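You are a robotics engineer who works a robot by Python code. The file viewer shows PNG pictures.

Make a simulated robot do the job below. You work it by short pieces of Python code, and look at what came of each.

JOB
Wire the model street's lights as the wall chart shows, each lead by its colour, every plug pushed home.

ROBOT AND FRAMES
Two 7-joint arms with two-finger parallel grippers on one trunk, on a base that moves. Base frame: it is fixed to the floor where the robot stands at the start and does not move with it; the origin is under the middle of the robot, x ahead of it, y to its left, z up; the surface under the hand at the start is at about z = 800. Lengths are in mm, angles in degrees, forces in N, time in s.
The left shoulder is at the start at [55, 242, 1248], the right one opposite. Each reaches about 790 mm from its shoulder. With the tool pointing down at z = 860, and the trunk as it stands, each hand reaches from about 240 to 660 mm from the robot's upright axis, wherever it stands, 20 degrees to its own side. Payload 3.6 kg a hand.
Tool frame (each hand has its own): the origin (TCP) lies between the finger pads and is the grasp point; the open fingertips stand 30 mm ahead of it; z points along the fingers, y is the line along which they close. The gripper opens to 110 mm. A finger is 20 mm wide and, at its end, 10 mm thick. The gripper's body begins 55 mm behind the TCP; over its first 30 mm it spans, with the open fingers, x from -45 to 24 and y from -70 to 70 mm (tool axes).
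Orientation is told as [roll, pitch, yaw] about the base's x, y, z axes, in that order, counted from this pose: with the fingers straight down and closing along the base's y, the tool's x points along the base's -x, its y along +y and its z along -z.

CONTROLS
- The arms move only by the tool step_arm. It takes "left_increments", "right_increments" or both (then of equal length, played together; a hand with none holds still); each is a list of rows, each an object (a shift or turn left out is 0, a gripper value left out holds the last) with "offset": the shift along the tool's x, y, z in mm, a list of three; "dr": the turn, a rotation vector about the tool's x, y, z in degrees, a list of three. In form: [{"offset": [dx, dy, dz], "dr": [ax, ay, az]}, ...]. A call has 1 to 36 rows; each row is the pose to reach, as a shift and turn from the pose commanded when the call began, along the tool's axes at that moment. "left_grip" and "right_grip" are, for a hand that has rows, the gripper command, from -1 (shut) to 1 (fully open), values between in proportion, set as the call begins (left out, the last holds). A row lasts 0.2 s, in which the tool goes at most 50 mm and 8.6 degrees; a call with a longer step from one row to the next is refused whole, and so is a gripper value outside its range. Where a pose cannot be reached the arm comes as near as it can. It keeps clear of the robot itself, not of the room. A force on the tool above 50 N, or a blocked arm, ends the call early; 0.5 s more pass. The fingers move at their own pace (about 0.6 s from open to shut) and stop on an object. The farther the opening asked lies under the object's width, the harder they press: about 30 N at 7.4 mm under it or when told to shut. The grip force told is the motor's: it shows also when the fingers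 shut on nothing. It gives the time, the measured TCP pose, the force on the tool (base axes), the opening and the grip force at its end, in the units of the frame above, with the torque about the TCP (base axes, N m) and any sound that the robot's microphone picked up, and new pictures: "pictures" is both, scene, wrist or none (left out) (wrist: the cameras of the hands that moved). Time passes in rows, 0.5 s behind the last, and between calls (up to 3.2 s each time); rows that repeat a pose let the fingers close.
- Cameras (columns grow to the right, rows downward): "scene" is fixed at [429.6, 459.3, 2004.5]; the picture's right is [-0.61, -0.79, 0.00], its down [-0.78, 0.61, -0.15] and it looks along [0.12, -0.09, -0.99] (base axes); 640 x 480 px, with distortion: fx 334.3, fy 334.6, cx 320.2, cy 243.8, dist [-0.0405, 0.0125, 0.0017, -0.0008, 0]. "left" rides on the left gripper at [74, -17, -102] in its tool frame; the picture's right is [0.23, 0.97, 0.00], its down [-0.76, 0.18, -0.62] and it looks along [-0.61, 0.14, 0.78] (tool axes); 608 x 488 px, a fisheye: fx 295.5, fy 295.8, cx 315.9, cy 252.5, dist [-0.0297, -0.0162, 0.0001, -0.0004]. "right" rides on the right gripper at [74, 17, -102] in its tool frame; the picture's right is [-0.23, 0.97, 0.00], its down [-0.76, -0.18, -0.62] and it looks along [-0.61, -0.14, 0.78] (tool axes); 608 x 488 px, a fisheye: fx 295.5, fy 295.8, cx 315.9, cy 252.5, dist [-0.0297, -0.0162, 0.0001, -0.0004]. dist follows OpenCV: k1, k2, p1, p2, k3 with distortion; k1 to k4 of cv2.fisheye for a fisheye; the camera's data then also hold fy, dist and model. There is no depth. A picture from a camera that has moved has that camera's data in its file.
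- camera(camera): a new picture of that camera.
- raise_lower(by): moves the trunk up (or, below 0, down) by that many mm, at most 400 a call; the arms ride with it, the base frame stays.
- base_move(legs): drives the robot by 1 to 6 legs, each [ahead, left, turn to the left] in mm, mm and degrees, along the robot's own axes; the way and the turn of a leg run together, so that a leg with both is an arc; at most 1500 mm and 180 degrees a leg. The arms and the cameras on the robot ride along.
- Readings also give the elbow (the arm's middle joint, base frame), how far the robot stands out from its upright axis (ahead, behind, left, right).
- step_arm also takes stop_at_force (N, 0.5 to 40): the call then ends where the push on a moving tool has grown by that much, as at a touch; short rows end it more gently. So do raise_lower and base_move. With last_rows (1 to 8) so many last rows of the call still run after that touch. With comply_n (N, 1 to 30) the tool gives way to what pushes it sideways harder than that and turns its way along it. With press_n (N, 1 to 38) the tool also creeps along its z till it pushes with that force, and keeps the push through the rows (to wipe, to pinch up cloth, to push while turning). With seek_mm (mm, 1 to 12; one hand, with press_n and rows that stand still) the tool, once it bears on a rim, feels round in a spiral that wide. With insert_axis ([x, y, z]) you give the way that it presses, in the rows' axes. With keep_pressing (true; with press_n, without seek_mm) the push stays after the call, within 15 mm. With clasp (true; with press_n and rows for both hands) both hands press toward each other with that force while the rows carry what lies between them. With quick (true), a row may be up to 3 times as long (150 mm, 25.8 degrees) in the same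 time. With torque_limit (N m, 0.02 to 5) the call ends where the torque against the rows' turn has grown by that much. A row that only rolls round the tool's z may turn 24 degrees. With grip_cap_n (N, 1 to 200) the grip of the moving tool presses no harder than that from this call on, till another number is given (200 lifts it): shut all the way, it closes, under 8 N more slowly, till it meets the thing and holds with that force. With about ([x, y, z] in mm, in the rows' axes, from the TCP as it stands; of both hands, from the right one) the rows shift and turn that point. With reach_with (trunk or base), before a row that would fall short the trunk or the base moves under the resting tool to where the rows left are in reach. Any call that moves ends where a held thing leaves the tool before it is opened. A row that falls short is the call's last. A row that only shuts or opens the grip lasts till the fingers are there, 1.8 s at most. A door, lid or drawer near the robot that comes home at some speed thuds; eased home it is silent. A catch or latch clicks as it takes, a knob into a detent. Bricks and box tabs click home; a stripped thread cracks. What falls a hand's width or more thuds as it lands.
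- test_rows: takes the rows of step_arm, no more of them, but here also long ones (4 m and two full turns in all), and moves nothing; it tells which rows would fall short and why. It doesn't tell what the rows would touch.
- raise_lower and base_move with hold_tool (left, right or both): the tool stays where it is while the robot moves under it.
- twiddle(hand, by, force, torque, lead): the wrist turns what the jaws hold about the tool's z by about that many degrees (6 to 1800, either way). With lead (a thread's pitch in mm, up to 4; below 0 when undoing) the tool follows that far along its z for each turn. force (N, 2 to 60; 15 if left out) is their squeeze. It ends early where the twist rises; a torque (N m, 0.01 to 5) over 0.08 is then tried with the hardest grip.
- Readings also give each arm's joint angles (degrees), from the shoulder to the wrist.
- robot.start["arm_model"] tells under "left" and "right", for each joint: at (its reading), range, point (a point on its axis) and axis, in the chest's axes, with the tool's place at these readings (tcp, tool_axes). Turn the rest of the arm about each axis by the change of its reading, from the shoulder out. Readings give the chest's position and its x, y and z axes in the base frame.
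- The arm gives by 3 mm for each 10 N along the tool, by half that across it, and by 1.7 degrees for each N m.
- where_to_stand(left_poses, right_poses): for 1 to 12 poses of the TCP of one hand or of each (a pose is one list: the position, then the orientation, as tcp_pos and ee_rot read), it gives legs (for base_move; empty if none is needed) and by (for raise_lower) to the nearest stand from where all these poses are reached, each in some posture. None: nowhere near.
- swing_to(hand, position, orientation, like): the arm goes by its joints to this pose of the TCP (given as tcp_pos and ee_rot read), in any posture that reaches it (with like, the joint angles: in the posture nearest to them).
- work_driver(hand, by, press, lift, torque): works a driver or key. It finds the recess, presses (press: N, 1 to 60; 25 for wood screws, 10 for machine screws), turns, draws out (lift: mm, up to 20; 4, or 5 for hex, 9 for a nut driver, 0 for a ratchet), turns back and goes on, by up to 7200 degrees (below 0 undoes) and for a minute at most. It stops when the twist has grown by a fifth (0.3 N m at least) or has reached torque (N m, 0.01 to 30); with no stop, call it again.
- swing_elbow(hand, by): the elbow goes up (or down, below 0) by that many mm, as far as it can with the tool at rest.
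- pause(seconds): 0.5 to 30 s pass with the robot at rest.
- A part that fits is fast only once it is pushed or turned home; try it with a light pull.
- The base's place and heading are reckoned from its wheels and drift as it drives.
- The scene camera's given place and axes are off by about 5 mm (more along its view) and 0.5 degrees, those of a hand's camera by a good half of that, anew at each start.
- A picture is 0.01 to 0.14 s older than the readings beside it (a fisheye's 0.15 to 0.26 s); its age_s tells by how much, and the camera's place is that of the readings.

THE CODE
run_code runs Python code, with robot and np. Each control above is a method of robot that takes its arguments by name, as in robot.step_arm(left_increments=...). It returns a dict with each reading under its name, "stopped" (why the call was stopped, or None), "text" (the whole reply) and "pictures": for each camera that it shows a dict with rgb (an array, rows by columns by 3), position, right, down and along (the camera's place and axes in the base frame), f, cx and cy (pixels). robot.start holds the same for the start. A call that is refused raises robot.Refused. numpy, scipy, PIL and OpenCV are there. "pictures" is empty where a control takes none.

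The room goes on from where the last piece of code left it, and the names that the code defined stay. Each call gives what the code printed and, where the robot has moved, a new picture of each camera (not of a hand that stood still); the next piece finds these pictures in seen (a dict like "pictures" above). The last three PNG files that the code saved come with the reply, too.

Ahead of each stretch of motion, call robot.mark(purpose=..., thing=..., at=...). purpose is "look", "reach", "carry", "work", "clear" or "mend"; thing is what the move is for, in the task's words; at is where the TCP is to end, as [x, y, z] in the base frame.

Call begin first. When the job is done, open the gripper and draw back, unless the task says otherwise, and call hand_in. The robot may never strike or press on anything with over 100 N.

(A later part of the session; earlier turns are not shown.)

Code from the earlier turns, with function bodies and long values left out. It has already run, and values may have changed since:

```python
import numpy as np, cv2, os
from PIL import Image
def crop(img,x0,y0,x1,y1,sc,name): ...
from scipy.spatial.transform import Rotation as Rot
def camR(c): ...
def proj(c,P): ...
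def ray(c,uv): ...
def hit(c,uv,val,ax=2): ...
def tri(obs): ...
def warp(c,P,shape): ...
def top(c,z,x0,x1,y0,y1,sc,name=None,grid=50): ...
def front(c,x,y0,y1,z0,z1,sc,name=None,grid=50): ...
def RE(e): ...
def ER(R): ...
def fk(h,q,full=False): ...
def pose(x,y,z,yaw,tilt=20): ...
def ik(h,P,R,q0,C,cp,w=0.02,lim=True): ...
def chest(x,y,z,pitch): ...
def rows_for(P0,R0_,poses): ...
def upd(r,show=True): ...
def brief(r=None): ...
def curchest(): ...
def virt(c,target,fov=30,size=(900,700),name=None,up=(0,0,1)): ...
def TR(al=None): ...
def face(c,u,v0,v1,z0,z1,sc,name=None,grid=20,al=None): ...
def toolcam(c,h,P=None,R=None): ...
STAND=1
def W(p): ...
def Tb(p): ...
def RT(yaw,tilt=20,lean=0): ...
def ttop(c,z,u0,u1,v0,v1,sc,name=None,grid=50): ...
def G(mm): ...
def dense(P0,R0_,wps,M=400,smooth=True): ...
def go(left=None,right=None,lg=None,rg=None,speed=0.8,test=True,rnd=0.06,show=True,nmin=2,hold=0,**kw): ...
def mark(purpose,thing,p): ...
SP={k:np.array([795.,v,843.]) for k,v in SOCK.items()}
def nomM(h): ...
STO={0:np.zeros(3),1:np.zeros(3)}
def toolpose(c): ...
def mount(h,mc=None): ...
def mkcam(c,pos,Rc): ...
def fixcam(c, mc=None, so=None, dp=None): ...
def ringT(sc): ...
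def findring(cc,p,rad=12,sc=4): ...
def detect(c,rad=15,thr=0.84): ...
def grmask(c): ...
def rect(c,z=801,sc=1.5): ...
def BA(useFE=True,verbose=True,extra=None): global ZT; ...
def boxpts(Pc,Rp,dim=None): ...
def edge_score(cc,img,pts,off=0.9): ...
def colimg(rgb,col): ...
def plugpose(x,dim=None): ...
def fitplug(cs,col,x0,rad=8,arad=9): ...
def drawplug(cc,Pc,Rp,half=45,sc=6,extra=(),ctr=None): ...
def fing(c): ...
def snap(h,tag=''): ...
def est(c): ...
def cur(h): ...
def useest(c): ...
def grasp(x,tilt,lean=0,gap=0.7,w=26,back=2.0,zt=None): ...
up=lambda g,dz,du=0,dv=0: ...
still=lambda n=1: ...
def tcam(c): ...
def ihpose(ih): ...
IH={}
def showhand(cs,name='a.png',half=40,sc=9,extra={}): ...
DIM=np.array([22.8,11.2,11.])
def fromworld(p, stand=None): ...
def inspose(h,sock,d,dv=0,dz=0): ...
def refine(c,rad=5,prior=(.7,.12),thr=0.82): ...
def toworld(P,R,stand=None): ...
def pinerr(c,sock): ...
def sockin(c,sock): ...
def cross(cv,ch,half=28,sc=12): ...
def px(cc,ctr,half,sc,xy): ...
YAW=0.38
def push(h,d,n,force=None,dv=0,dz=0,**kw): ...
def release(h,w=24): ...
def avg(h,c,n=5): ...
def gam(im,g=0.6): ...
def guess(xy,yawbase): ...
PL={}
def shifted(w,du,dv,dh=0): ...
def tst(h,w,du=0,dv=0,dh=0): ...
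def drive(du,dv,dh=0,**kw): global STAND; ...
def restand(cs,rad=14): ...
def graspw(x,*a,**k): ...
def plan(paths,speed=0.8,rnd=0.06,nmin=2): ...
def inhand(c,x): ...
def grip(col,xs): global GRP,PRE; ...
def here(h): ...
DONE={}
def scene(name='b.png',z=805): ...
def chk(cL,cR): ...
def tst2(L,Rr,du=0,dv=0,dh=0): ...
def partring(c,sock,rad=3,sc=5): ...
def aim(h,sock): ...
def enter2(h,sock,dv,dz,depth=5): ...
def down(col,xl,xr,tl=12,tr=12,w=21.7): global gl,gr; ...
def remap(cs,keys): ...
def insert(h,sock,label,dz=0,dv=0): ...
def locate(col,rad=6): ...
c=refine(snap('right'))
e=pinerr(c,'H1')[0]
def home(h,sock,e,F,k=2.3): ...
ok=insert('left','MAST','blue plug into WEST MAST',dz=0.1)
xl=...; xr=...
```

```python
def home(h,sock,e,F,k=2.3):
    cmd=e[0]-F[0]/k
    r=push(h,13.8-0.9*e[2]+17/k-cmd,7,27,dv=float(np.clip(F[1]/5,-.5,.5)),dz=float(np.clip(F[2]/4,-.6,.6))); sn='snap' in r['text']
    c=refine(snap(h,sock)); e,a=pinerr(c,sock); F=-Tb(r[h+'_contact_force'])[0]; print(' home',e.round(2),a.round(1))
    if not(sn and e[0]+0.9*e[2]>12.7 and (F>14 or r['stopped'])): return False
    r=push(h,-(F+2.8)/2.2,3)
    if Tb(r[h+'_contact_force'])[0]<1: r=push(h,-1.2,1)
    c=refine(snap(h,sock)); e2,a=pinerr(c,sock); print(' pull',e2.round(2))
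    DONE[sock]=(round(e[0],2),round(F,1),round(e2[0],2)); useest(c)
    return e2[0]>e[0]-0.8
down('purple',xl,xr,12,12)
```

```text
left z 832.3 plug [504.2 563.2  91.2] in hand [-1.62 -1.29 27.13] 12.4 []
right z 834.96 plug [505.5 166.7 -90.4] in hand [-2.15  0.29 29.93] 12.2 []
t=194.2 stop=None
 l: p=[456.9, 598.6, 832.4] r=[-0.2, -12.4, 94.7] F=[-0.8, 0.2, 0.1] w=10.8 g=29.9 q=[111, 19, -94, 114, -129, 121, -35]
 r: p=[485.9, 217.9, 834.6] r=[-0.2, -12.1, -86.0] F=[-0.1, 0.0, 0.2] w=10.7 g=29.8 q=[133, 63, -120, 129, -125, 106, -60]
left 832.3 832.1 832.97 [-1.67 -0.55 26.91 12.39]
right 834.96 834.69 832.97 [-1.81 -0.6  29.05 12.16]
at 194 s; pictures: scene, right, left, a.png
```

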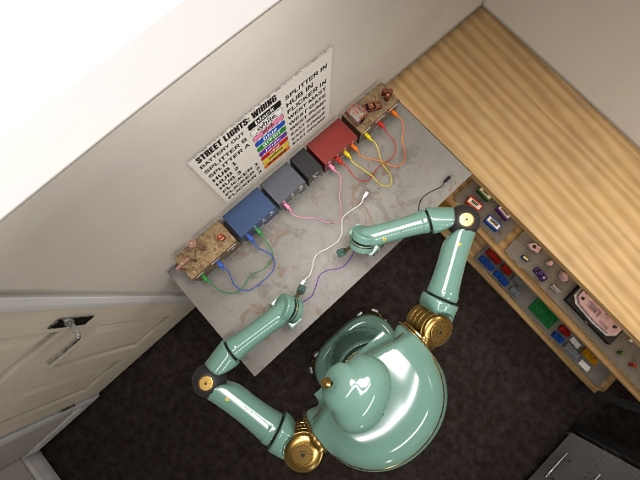

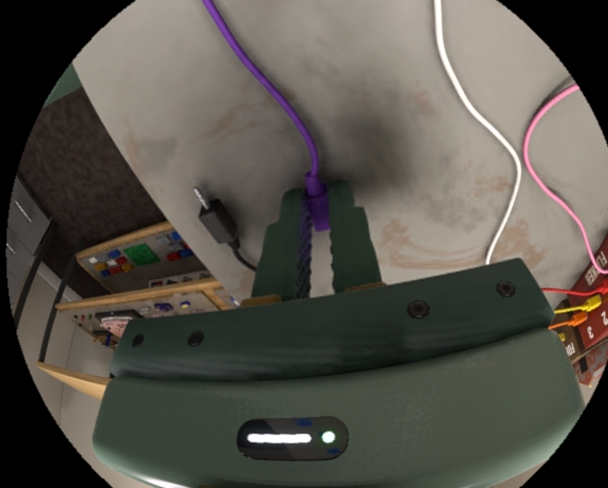

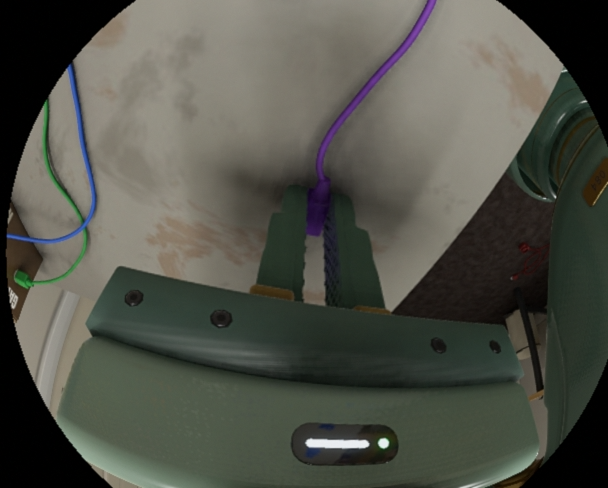

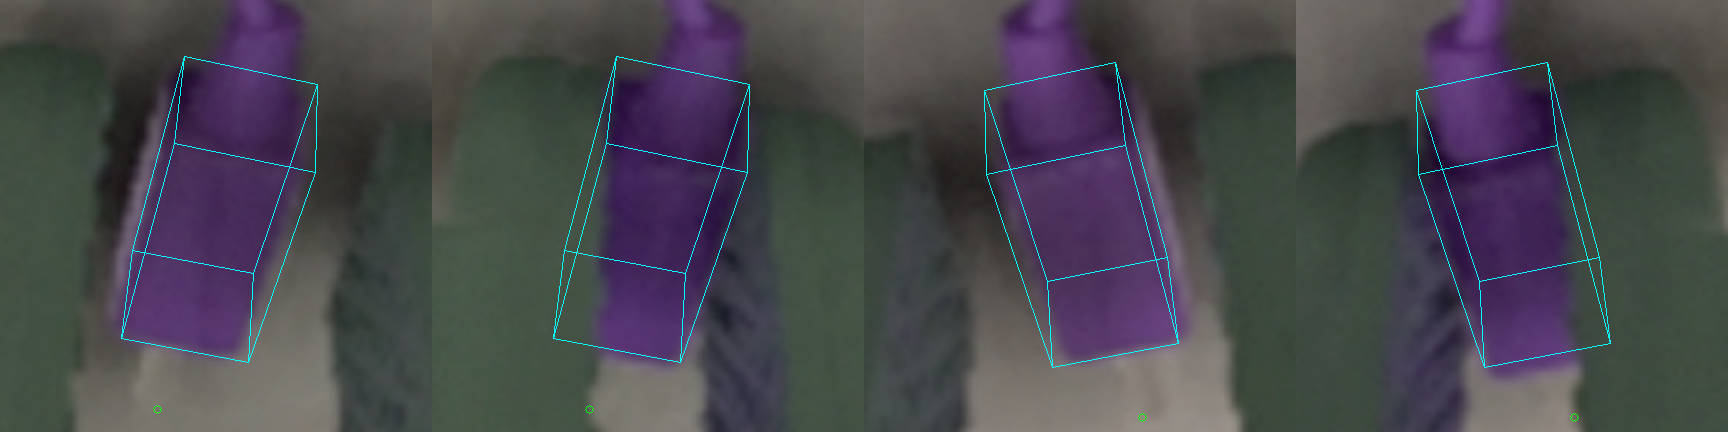

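```python
IH['right'][2]-=1.8; IH['right'][0]-=0.3; IH['left'][2]-=0.8
hl,hr=here('left'),here('right')
mark('carry','purple lead',inspose('right','H3',8)[0])
wl=up(inspose('left','PUMP',25),30,0,45)
go(left=[up(hl,50,8,-5),([560,575,975],RT(58,12)),up(wl,70,-35),up(wl,15,-5),wl],
   right=[up(hr,50,8,8),([560,260,975],RT(-58,12)),inspose('right','H3',65,0,105),inspose('right','H3',22,0,30),inspose('right','H3',8)],speed=0.75,rnd=0.035)
cL=refine(snap('left')); cR=aim('right','H3'); avg('left',cL); chk(cL,cR)
```

```text
t=199.1 stop=None
 l: p=[682.5, 642.7, 901.3] r=[-0.2, -12.5, 4.5] F=[0.6, 0.5, -0.2] w=10.8 g=30.0 q=[120, 18, -99, 72, -116, 96, -154]
 r: p=[715.4, 457.4, 870.8] r=[0.1, -12.2, 4.9] F=[-0.9, -0.7, 0.3] w=10.7 g=29.7 q=[121, 13, -108, 65, -106, 87, -155]
right H3 err [-8.73  2.08 -0.15] [0.47 0.03] dp [-0.45  0.48  0.32  0.13  0.01 -0.38] 4 own ring 0.99 [-0.86 -0.06] res 0.54
at 199 s; pictures: scene, right, left, a.png
```

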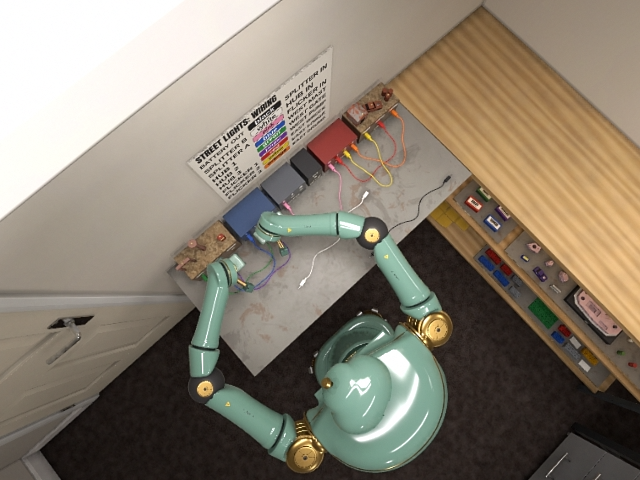

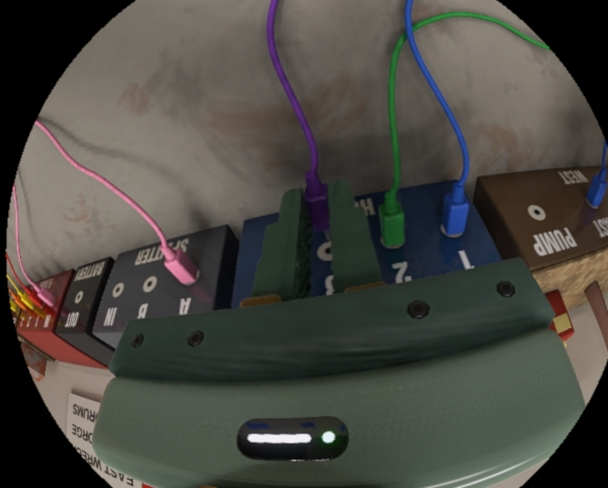

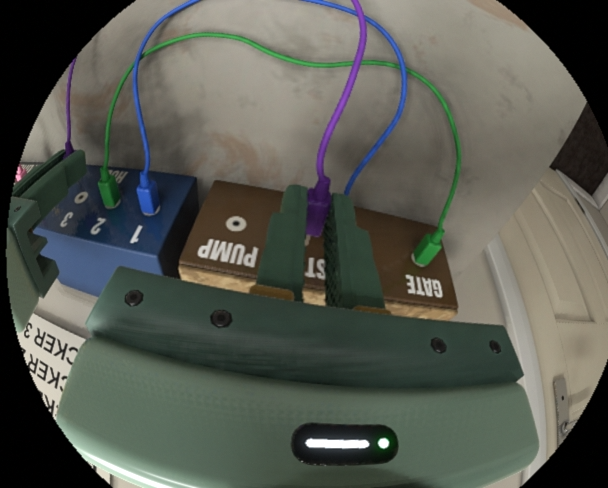

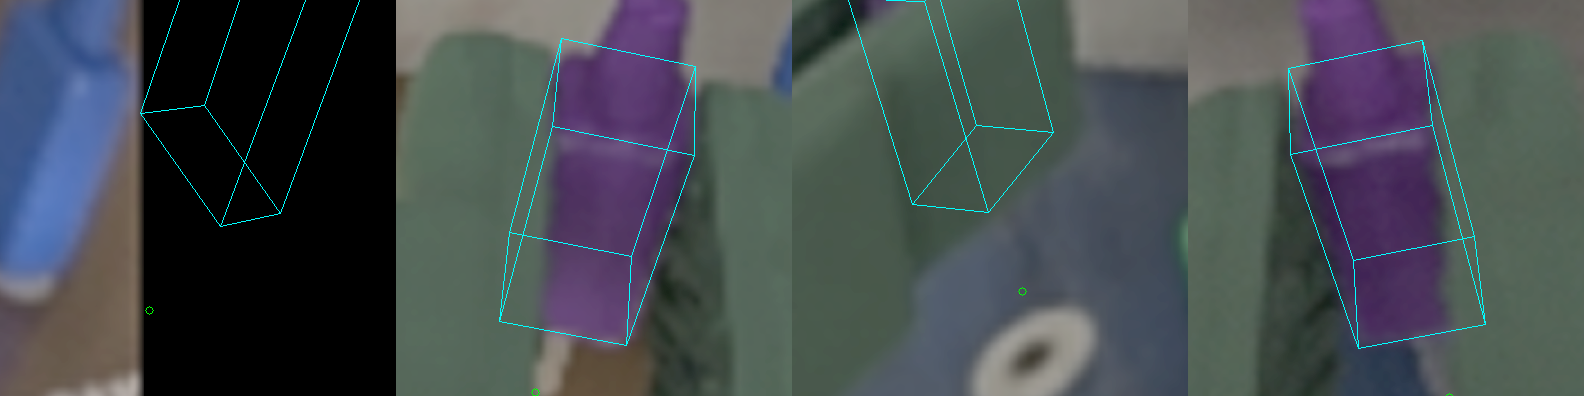

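```python
upd(robot.pause(seconds=0.5),False)
cR=aim('right','H3'); print(list(cR['rings']),cR['res'].round(2)); cL=refine(snap('left')); avg('left',cL,8); print(list(cL['rings']),cL['dp'].round(2))
P,R=toworld(*est(cR),cR['stand']); pc,Rp=ihpose(IH['right'])
a=drawplug(fixcam(cL),P+R@pc,R@Rp,16,16,[W(SP['H3'])],ctr=W(SP['H3']-[8,0,0])).astype(float)
a=np.clip((a-np.percentile(a,2))/(np.percentile(a,80)-np.percentile(a,2))*200,0,255).astype(np.uint8)
Image.fromarray(a).save('a.png')
```

```text
right H3 err [-8.93  2.33  0.07] [0.78 0.02] dp [-0.56  0.63  0.24  0.04  0.   -0.06] 4 own ring 1.0 [-0.29  0.02] res 0.17
['PUMP', 'SB', 'SIN', 'BAT'] [ 0.07  0.06 -0.09  0.   -0.04 -0.03 -0.09 -0.04  0.17 -0.05]
['PUMP', 'H3'] [-0.15  0.49 -0.4   0.03  0.02  0.02]
at 200 s; pictures: scene, a.png
```

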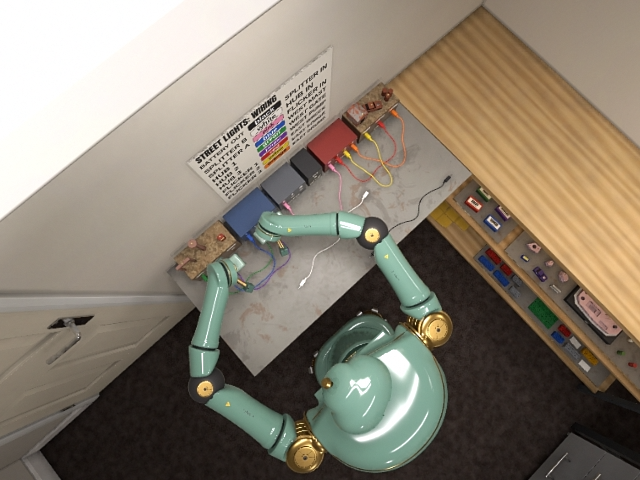

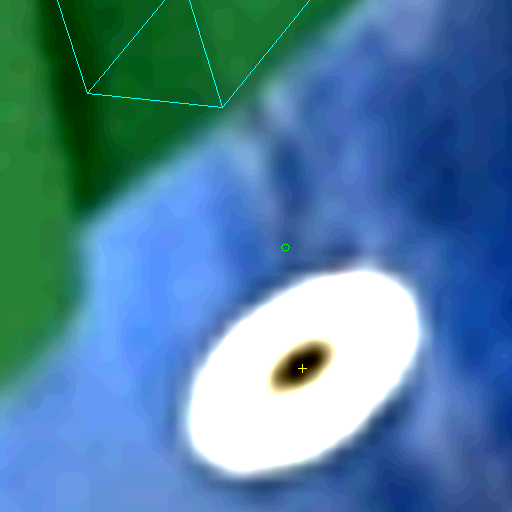

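```python
ok=insert('right','H3','purple plug into HUB 3',dz=0.6); print(ok)
if ok:
    mark('clear','purple plug in HUB 3',[720,330,915])
    release('right',22); hr=here('right'); cL=refine(snap('left')); useest(cL)
    mark('carry','purple lead',inspose('left','PUMP',8)[0])
    go(right=[up(hr,35,-6),([745,375,915],RT(0,12)),([725,345,915],RT(0,12)),([720,335,915],RT(0,12))],
       left=[up(here('left'),1,0,-2),up(here('left'),0,3,-15),inspose('left','PUMP',16,5,18),inspose('left','PUMP',8)],speed=0.6,rnd=0.03)
    cL=aim('left','PUMP'); cR=refine(snap('right')); avg('right',cR,6)
    Image.fromarray(gam(np.hstack([cross(cR,cL,20,12),drawplug(tcam(cL),*ihpose(IH['left']),40,6,sockin(cL,'PUMP'))]))).save('a.png')
```

```text
enter [2.34 0.01 0.99] F [-3.5 -0.1  1.3]  4
right t 202.9 p [771.2 395.9 872.3] F [-23.1  -2.6   1.5] T [-0.1, 0.43, -0.05] w 10.7  ['heard: snap']
 home [12.98  0.31  0.88] [ 0.1 -0.9]
right t 203.8 p [771.9 395.5 871.6] F [4.4 0.3 1.3] T [0.06, -0.14, 0.04] w 10.7  []
 pull [12.94  0.18  1.15]
True
t=208.1 stop=None
 l: p=[703.8, 599.9, 869.8] r=[-0.1, -12.2, 4.5] F=[0.6, -0.2, 0.1] w=10.8 g=29.9 q=[116, 8, -100, 59, -116, 94, -155]
 r: p=[686.2, 393.0, 915.2] r=[-0.1, -12.2, 4.6] F=[-1.0, 0.1, 0.1] w=22.2 g=0.0 q=[129, 26, -109, 80, -106, 90, -155]
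left PUMP err [-8.12 -0.49 -0.51] [ 0.38 -0.14] dp [ 0.39 -1.46 -0.39 -0.01  0.   -0.01] 1 own ring 1.0 [1.42 0.09] res 0.33
at 208 s; pictures: scene, right, left, a.png
```

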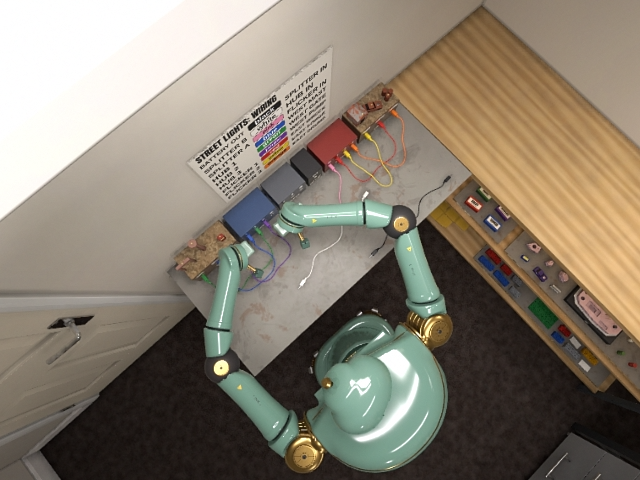

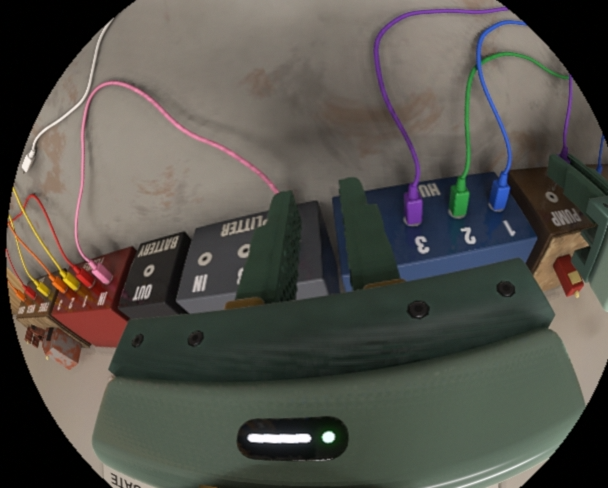

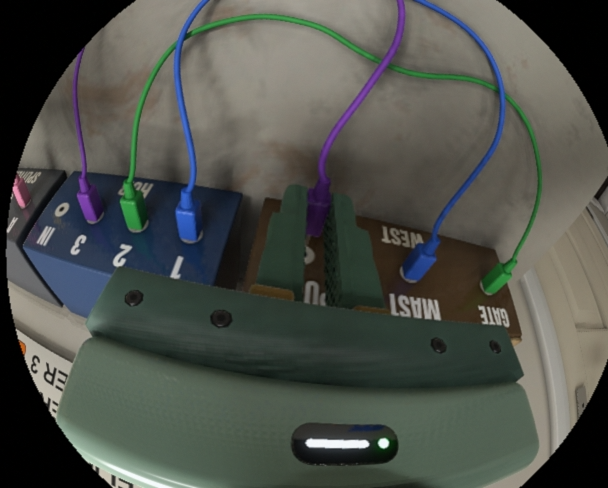

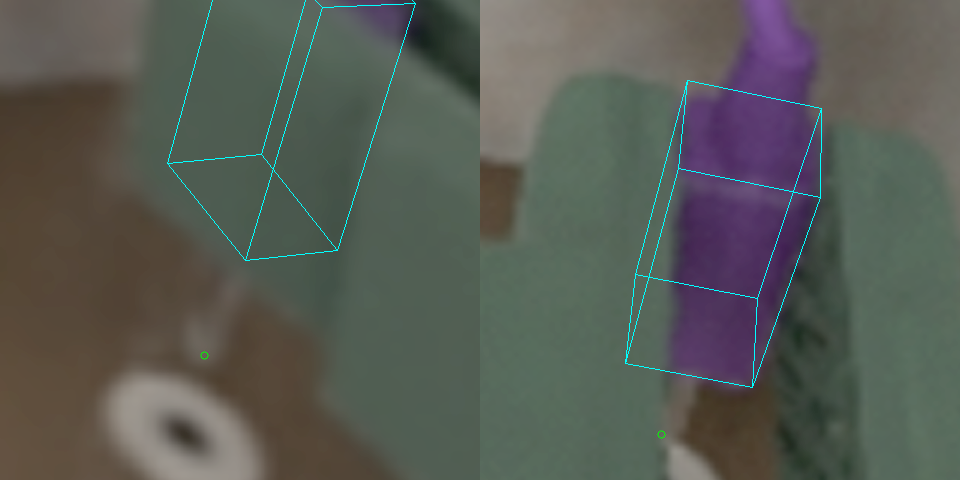

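```python
ok=insert('left','PUMP','purple plug into WEST PUMP',dz=0.5); print(ok)
gl=graspw(PL['white'][0],12,0,w=22); gr=graspw(PL['white'][1],12,0,w=22)
for du,dv in((0,-150),(20,-190),(30,-220)):
    wl=up(inspose('left','HIN',25),30,0,95); wr=up(inspose('right','SB',40),40,0,-100)
    print(du,dv,tst2([up(gl,50),gl],[up(gr,50),gr],du,dv),tst2([wl,wl,wl],[inspose('right','SB',30,0,40),inspose('right','SB',8),inspose('right','SB',-24)],du,dv),tst2([inspose('left','HIN',30,0,40),inspose('left','HIN',8),inspose('left','HIN',-24)],[wr,wr,wr],du,dv))
```

```text
enter [ 3.97 -0.74  0.58] F [-4.6 -0.  -0.3]  1
left t 211.4 p [773.  538.4 872.3] F [-18.8   0.9   0.7] T [0.02, 0.39, 0.04] w 10.8  ['heard: snap']
 home [13.13 -0.62  0.63] [ 0.5 -1.3]
left t 212.3 p [772.8 538.7 871.9] F [ 3.4 -0.6  1.5] T [0.01, -0.14, -0.03] w 10.8  []
 pull [13.37 -0.56  0.76]
True
0 -150 ok ok ok
20 -190 ok ok ok
30 -220 ok ok ok
at 212 s; pictures: scene, left
```

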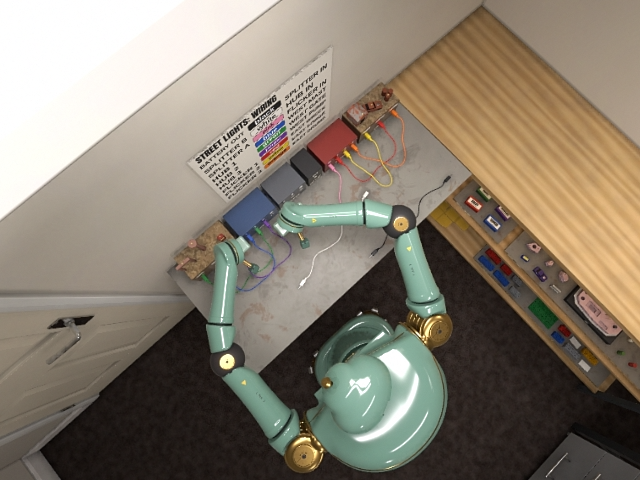

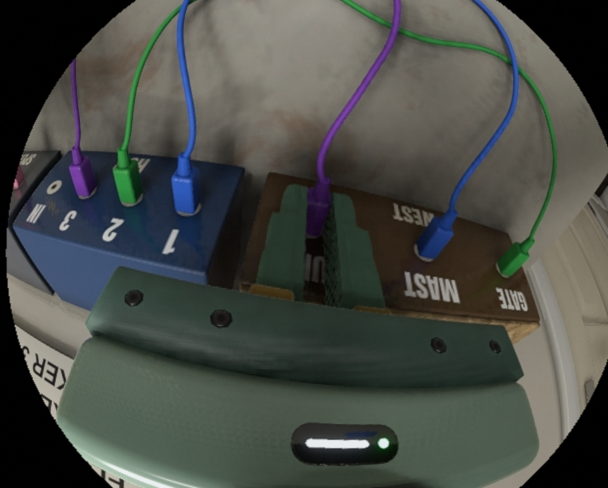

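```python
mark('clear','purple plug in WEST PUMP',[765,538,905])
release('left',22); hl,hr=here('left'),here('right')
mark('reach','white lead',gl[0])
du,dv=10,-205
go(left=[up(hl,35,-8),([705,560,925],RT(25,12)),up(gl,55,-du,-dv)],right=[up(hr,0,-3,-2),([690,310,915],RT(-22,12)),up(gr,55,-du,-dv)],speed=0.8,rnd=0.04)
drive(du,dv)
cL,cR,xl,xr=locate('white',8)
```

```text
t=216.8 stop=None
 l: p=[479.7, 680.4, 888.8] r=[0.2, -12.1, 107.5] F=[-0.5, -0.4, -0.1] w=22.1 g=0.0 q=[117, 33, -92, 115, -125, 126, -40]
 r: p=[589.4, 312.7, 887.9] r=[0.0, -11.7, -70.6] F=[-0.3, 0.6, 0.2] w=22.2 g=0.1 q=[131, 39, -112, 104, -116, 105, -77]
t=218.7 stop=None
 l: p=[506.1, 468.5, 888.1] r=[0.1, -12.1, 107.1] F=[0.4, -0.4, -0.8] w=22.1 g=0.1 q=[117, 33, -92, 114, -125, 126, -40]
 r: p=[615.4, 99.1, 887.8] r=[0.1, -11.8, -70.9] F=[0.1, 0.4, 0.7] w=22.2 g=0.1 q=[131, 39, -112, 104, -116, 105, -77]
base [ 73.  282.8] 3.9
[544.  431.5 102.7] [541.4 438.9 103.5] [630.2  41.  -78.8] [628.5  48.9 -74.7]
at 219 s; pictures: scene, right, left, b.png
```

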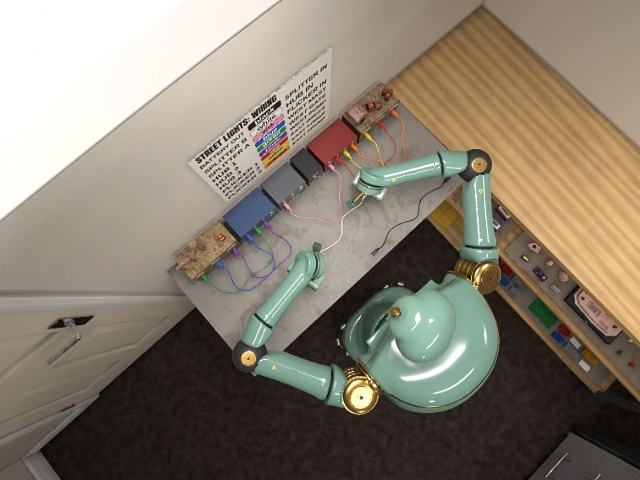

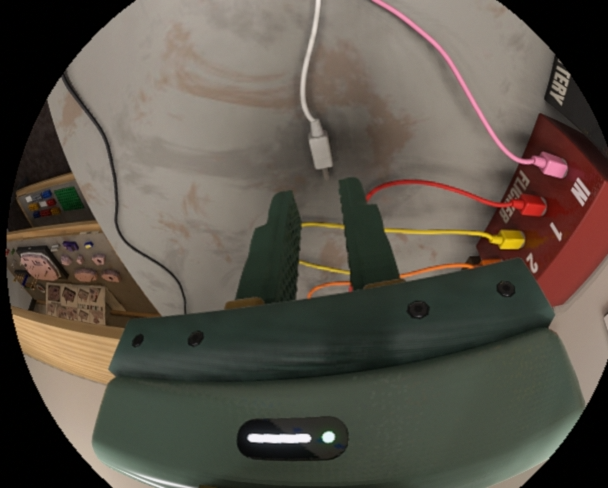

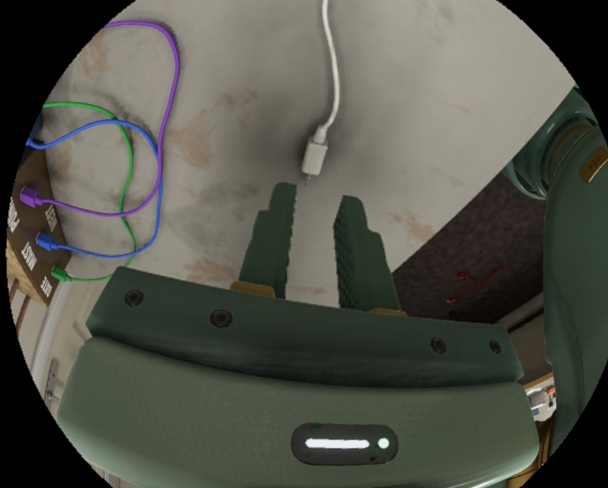

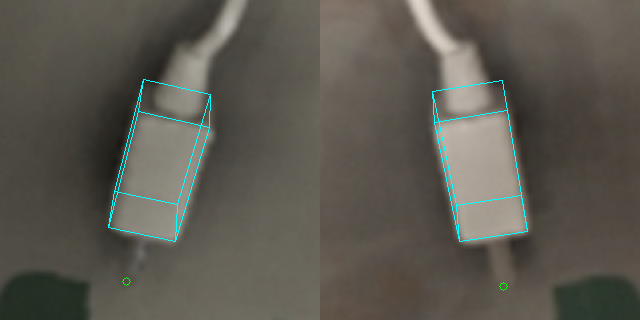

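```python
_old=colimg
def colimg(rgb,col):
    if col=='white':
        g=np.clip((rgb.astype(np.float32).min(2)-70)/90,0,1.2); return cv2.GaussianBlur(g,(0,0),0.6)[...,None]
    if col=='black':
        f=rgb.astype(np.float32).max(2); g=np.clip((75-f)/45,0,1); return cv2.GaussianBlur(g,(0,0),0.6)[...,None]
    return _old(rgb,col)
xl[2]=103; xr[2]=-77
down('white',xl,xr,12,12)
```

```text
left z 832.59 plug [543.9 431.9 103. ] in hand [-3.23 -0.51 27.73] 12.1 []
right z 832.74 plug [628.8  41.9 -78. ] in hand [-1.67  0.7  27.54] 12.0 []
t=222.3 stop=None
 l: p=[509.4, 468.4, 832.8] r=[0.1, -12.1, 107.1] F=[0.7, -0.3, -0.1] w=10.8 g=29.6 q=[111, 33, -95, 114, -129, 120, -36]
 r: p=[617.2, 101.1, 833.1] r=[-0.3, -11.9, -72.9] F=[0.0, -0.3, 0.6] w=10.9 g=30.0 q=[124, 38, -113, 103, -119, 100, -71]
left 832.59 832.7 832.97 [-3.3  -0.55 27.56 12.11]
right 832.74 833.24 832.97 [-1.81 -0.6  27.48 11.97]
at 222 s; pictures: scene, right, left, a.png
```

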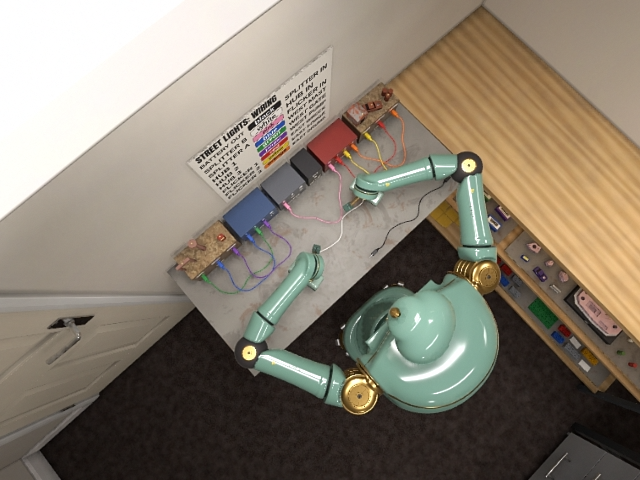

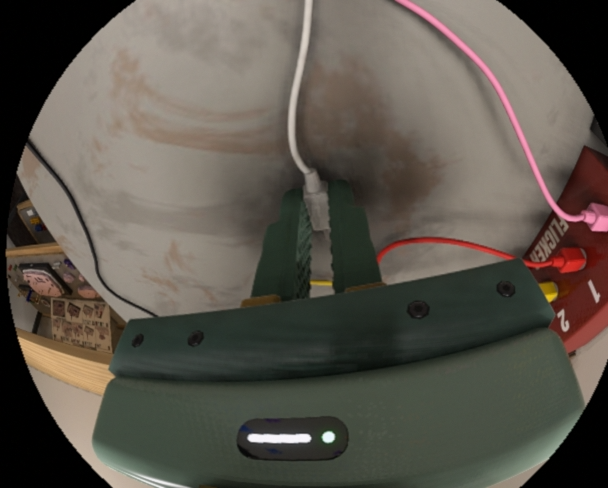

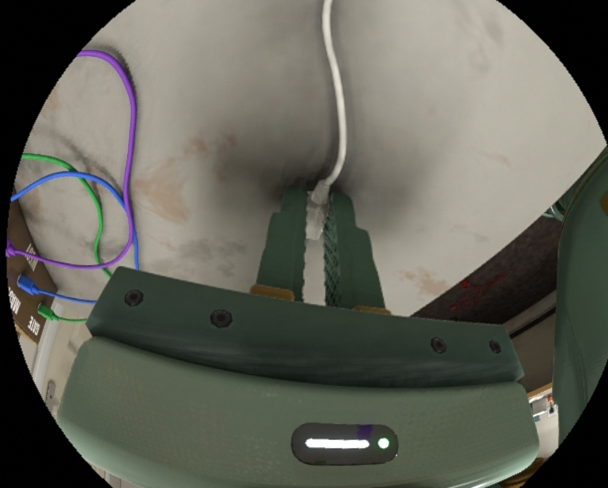

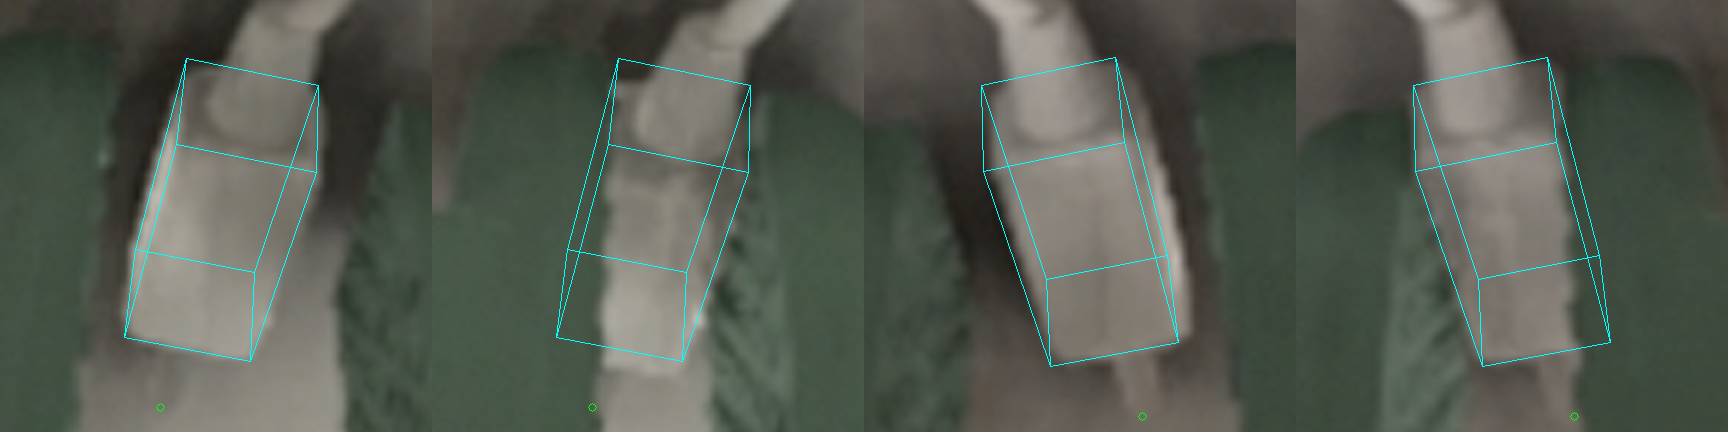

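```python
STO[STAND][:2]+=W([-2,7.6,0])[:2]
IH['left'][2]-=2
hl,hr=here('left'),here('right')
mark('carry','white lead',inspose('right','SB',8)[0])
wl=up(inspose('left','HIN',25),30,0,95)
go(left=[up(hl,50,-3,-5),([585,450,975],RT(62,12)),up(wl,70,-35),up(wl,15,-5),wl],
   right=[up(hr,50,-15,8),([620,130,975],RT(-52,12)),inspose('right','SB',65,0,105),inspose('right','SB',24,0,30),inspose('right','SB',10)],speed=0.75,rnd=0.035,hold=1)
cL=snap('left'); cR=snap('right'); restand([cL,cR],10)
cR=aim('right','SB'); avg('left',cL); chk(cL,cR)
```

```text
t=227.4 stop=None
 l: p=[693.9, 505.6, 899.4] r=[-0.2, -12.2, 4.4] F=[0.2, 0.0, 0.0] w=10.8 g=30.0 q=[121, 30, -101, 80, -115, 95, -157]
 r: p=[725.9, 314.6, 872.7] r=[-0.1, -12.2, 4.7] F=[0.0, -0.8, 0.3] w=10.9 g=29.8 q=[120, 2, -108, 58, -106, 88, -152]
stand 7 [-0.4   4.38  0.77] max res px 0.19 [['HIN', 'SB'], ['HIN', 'BAT']]
right SB err [-10.49   0.27   1.61] [0.75 0.28] dp [-0.14  0.83  0.9   0.01 -0.02 -0.01] 2 own ring 0.99 [-0.3  -0.05] res 0.25
at 227 s; pictures: scene, right, left, a.png
```

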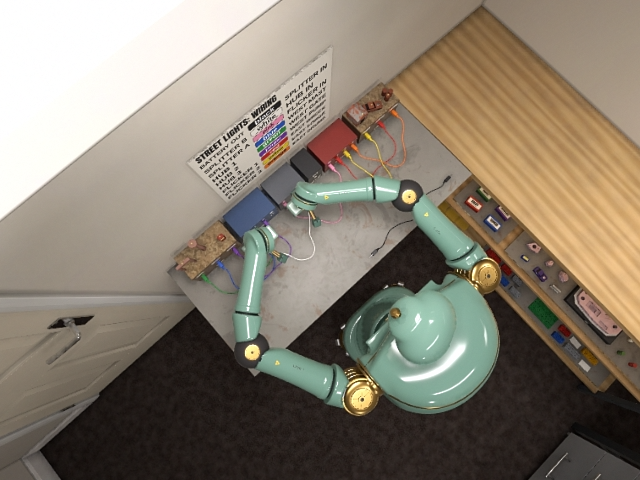

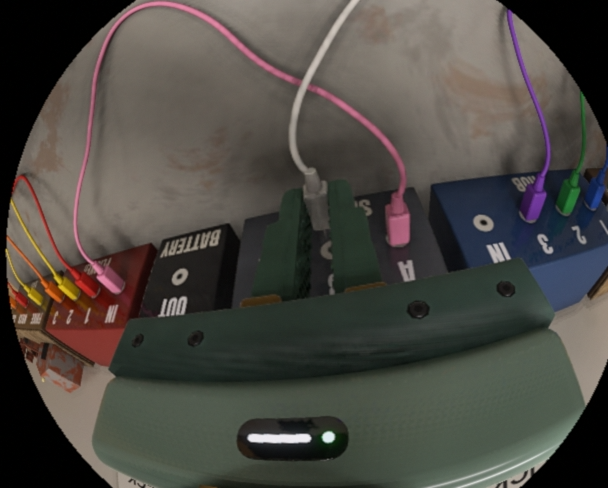

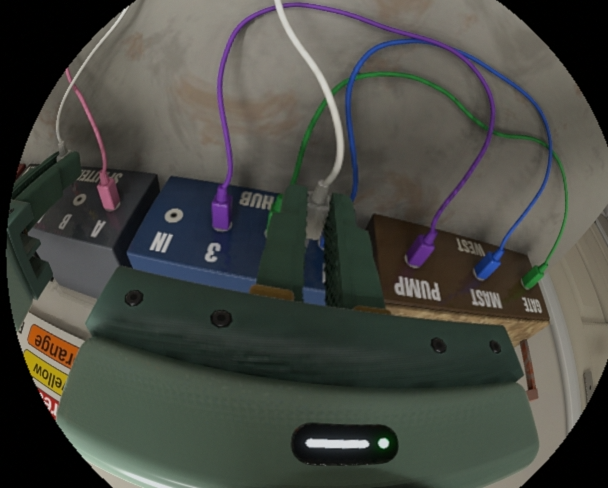

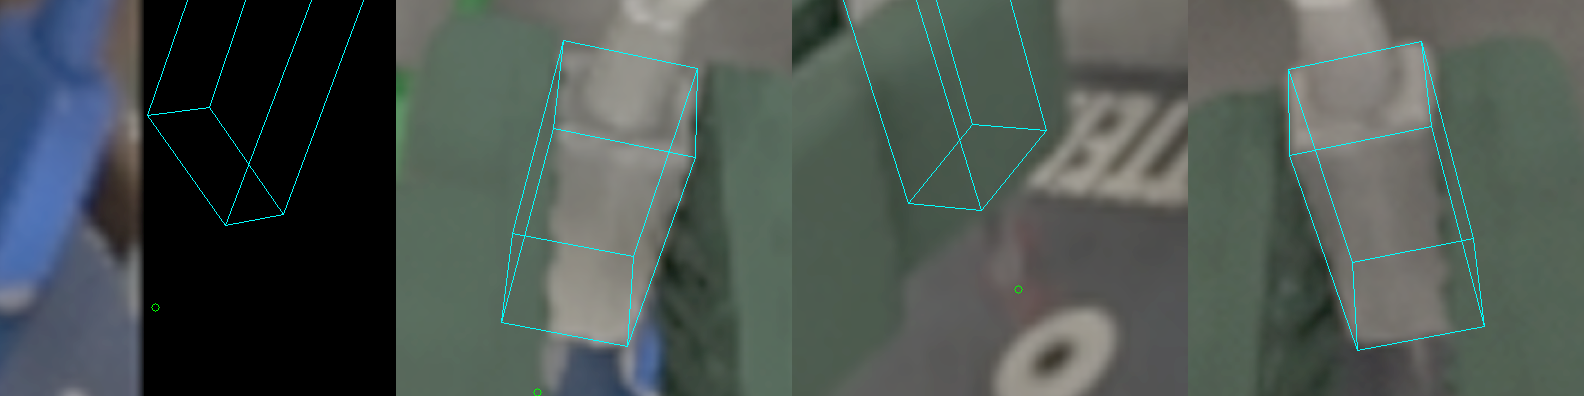

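```python
ok=insert('right','SB','white plug into SPLITTER B',dz=0.3); print(ok)
if ok:
    mark('clear','white plug in SPLITTER B',[715,160,915])
    release('right',22); hr=here('right'); cL=refine(snap('left')); useest(cL)
    mark('carry','white lead',inspose('left','HIN',8)[0])
    go(right=[up(hr,35,-6),([745,225,915],RT(0,12)),([720,170,910],RT(0,12)),([712,160,905],RT(0,12))],
       left=[up(here('left'),1,0,-2),up(here('left'),0,3,-25),inspose('left','HIN',16,5,20),inspose('left','HIN',8)],speed=0.6,rnd=0.03,hold=1)
    cL=aim('left','HIN'); cR=refine(snap('right')); avg('right',cR,6)
    Image.fromarray(gam(np.hstack([cross(cR,cL,28,9),drawplug(tcam(cL),*ihpose(IH['left']),42,6,sockin(cL,'HIN'))]))).save('a.png')
```

```text
enter [ 4.47 -0.12 -0.69] F [-2.5 -0.1 -0.7]  2
right t 231.1 p [774.6 253.7 870.9] F [-16.4  -1.6   2. ] T [-0.09, 0.37, -0.03] w 10.9  ['heard: snap']
 home [14.88 -0.02 -0.89] [ 0.2 -0.8]
right t 232.0 p [774.2 255.  871.8] F [4.2 1.4 0.1] T [0.08, -0.09, 0.08] w 10.9  []
 pull [15.01  0.03 -0.48]
True
t=236.3 stop=None
 l: p=[719.2, 412.2, 869.9] r=[0.2, -12.3, 4.5] F=[-0.5, 0.1, 0.4] w=10.8 g=30.1 q=[117, 13, -101, 67, -116, 92, -153]
 r: p=[696.1, 217.4, 905.6] r=[-0.1, -11.4, 4.3] F=[0.1, -0.2, -0.1] w=21.9 g=0.0 q=[127, 22, -109, 81, -106, 89, -149]
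left HIN err [-7.58 -0.8  -0.11] [0.49 0.16] dp [ 0.45 -0.4  -0.21  0.06  0.   -0.04] 2 own ring 0.97 [ 0.72 -0.4 ] res 0.29
at 236 s; pictures: scene, right, left, a.png
```

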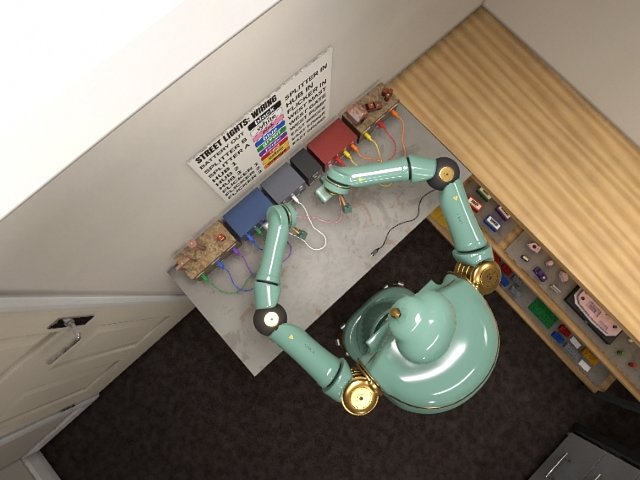

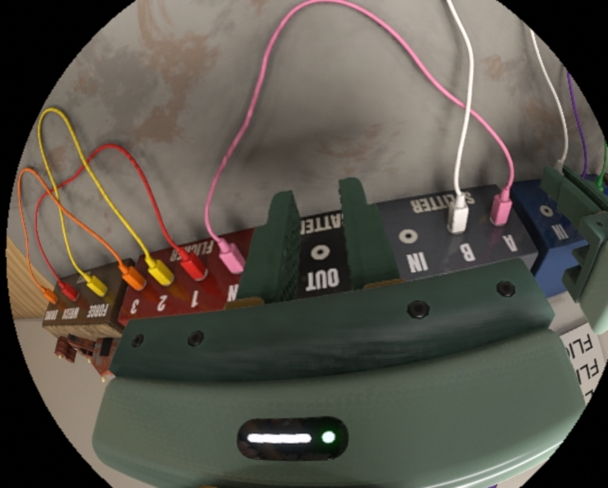

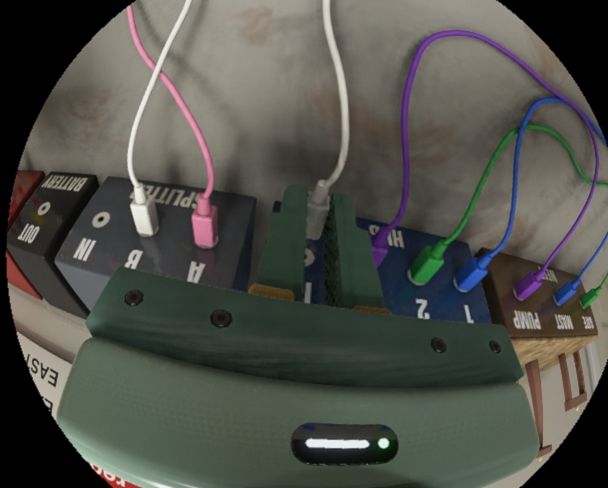

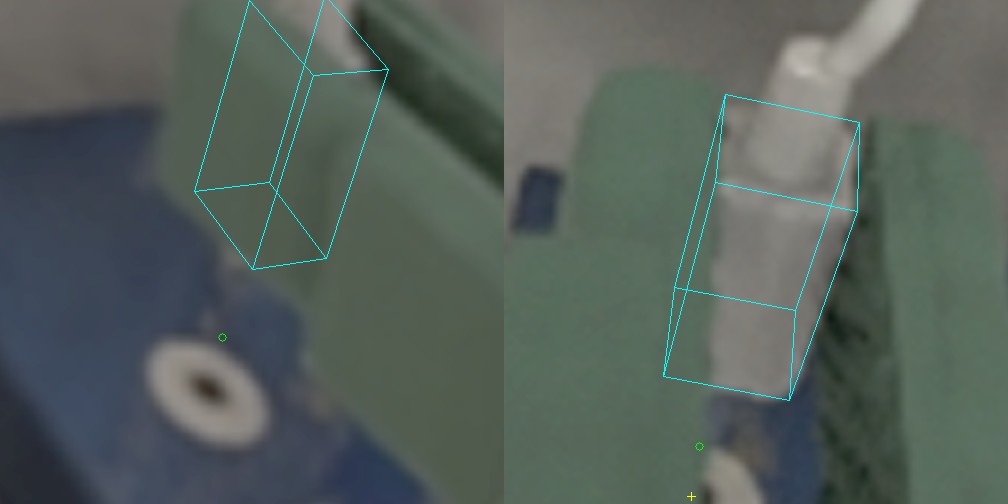

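```python
avg('right',cR,12)
def enh(a,lo=2,hi=85):
    a=a.astype(float); g=a.reshape(-1,3); l=np.percentile(g,lo); h=np.percentile(g,hi)
    return np.clip((a-l)/(h-l)*220,0,255).astype(np.uint8)
P,R=toworld(*est(cL),cL['stand']); pc,Rp=ihpose(IH['left'])
axis=[P+R@(pc+Rp[:,0]*t) for t in(14,18,22)]
a=drawplug(fixcam(cR),P+R@pc,R@Rp,13,22,axis+[W(SP['HIN'])],ctr=W(SP['HIN']-[11,0,0]))
print(list(cR['rings']),cR['dp'].round(2))
Image.fromarray(np.hstack([enh(a),enh(np.repeat(a[...,:1],3,2))])).save('a.png')
```

```text
['HIN', 'SIN', 'BAT'] [-0.25  1.04 -0.27  0.07  0.02 -0.  ]
at 236 s; pictures: a.png
```

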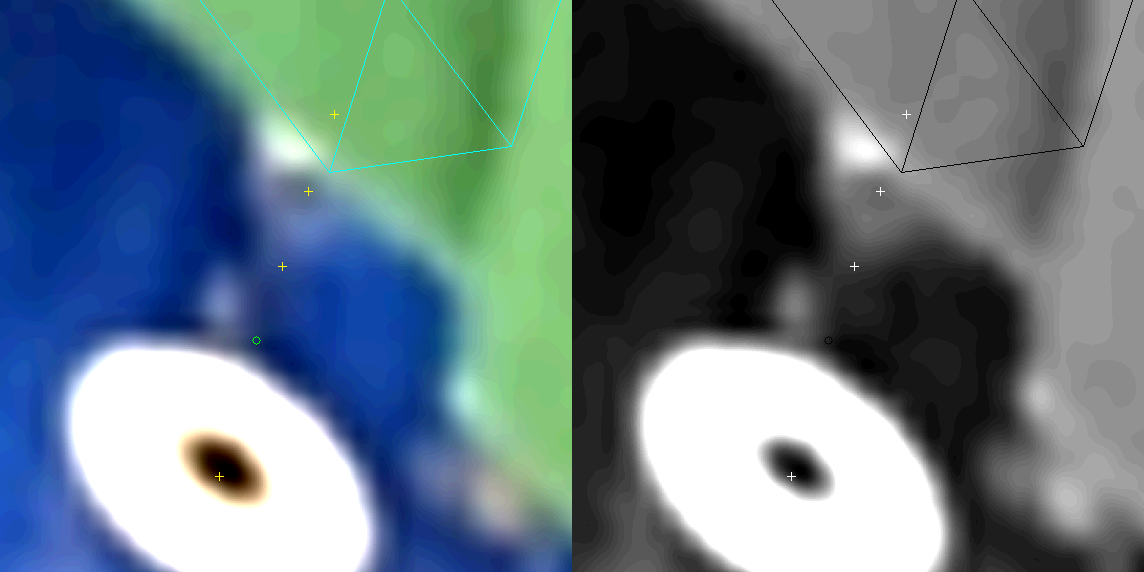

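```python
IH['left'][3]+=3; IH['left'][2]-=0.2
useest(cL); print(pinerr(cL,'HIN'))
ok=insert('left','HIN','white plug into HUB IN',dz=0.1); print(ok)
gl=graspw(PL['black'][0],12,0,w=22); gr=graspw(PL['black'][1],12,0,w=22)
for du,dv in((-10,-160),(-10,-200),(-10,-240),(-20,-260)):
    wl=up(inspose('left','SIN',25),30,0,120); wr=up(inspose('right','BAT',40),40,0,-130)
    print(du,dv,tst2([up(gl,50),gl],[up(gr,50),gr],du,dv),tst2([wl,wl,wl],[inspose('right','BAT',30,0,40),inspose('right','BAT',8),inspose('right','BAT',-24)],du,dv),tst2([inspose('left','SIN',30,0,40),inspose('left','SIN',8),inspose('left','SIN',-24)],[wr,wr,wr],du,dv))
```

```text
(array([-7.65402898, -0.79818581, -1.27132952]), array([ 0.50486046, -2.84147419]))
enter [4.6  0.21 0.62] F [-3.7 -2.1  1.8]  2
left t 240.8 p [771.2 351.5 870.9] F [-21.3   2.1   2.4] T [-0.01, 0.55, 0.05] w 10.8  ['heard: snap']
 home [12.27 -0.19  0.4 ] [ 0.4 -1.4]
False
-10 -160 ok right hand would fall short: row 3 (row 3: joint 7 at its end (1 is at the shoulder); short by 15.0 mm and 0.0 degrees; the last pose is in reach with the trunk moved by -150.0 mm; with reach_with the ok
-10 -200 ok right hand would fall short: row 2, 3 (row 2: joint 2 at its end (1 is at the shoulder); short by 9.0 mm and 0.0 degrees; the last pose is in reach with the trunk moved by -150.0 mm; with reach_with t ok
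-10 -240 ok right hand would fall short: row 1, 2, 3 (row 1: joint 2 at its end (1 is at the shoulder); short by 17.0 mm and 0.0 degrees; no clear posture reaches the last pose from here; it does with the base 10 ok
-20 -260 ok right hand would fall short: row 1, 2, 3 (row 1: joint 2 at its end (1 is at the shoulder); short by 45.0 mm and 0.0 degrees; no clear posture reaches the last pose from here; it does with the base 71 ok
at 241 s; pictures: scene, left
```

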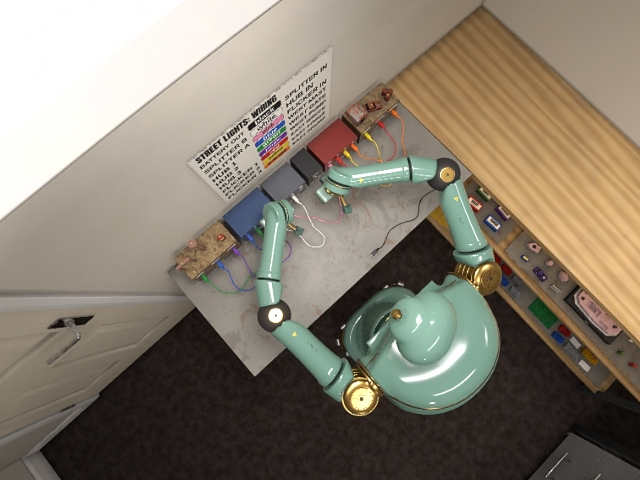

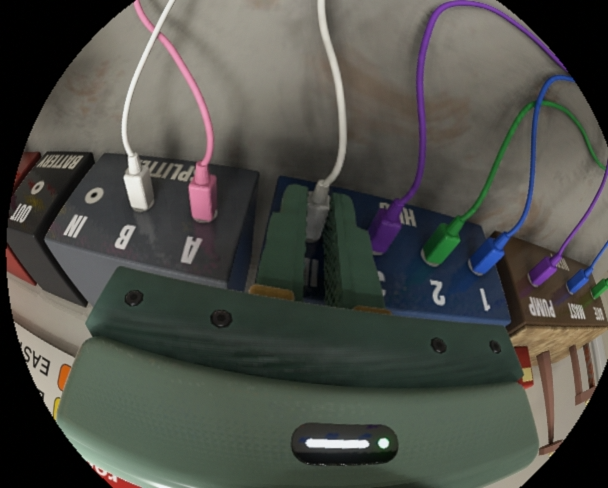

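```python
r=push('left',-(21.3+2.8)/2.2,3)
if Tb(r['left_contact_force'])[0]<1: r=push('left',-1.2,1)
c=refine(snap('left')); print(pinerr(c,'HIN'),list(c['rings']),c['dp'].round(2))
mark('clear','white plug in HUB IN',[765,357,905])
release('left',22); upd(robot.pause(seconds=0.5),False)
c=refine(snap('left')); avg('left',c,5)
def seated(sock,gap=0):
    a=np.radians(YAW); Rp=TR()@Rot.from_euler('z',a).as_matrix()
    return W(SP[sock])-Rp[:,0]*(DIM[0]/2+gap),Rp
def seatview(c,socks,half=36,sc=6):
    return np.hstack([gam(drawplug(fixcam(c),*seated(k),half,sc),0.7) for k in socks])
Image.fromarray(seatview(c,['HIN','SB','SA','H2'])).save('a.png')
```

```text
left t 241.7 p [769.4 352.2 870.2] F [ 4.8 -0.5  1.8] T [-0.05, -0.06, 0.0] w 10.8  []
(array([12.06764476,  0.01712576,  0.53076075]), array([0.3364285 , 0.22733848])) ['SIN', 'BAT'] [ 0.02  0.22 -0.07  0.    0.   -0.  ]
at 244 s; pictures: scene, left, a.png
```

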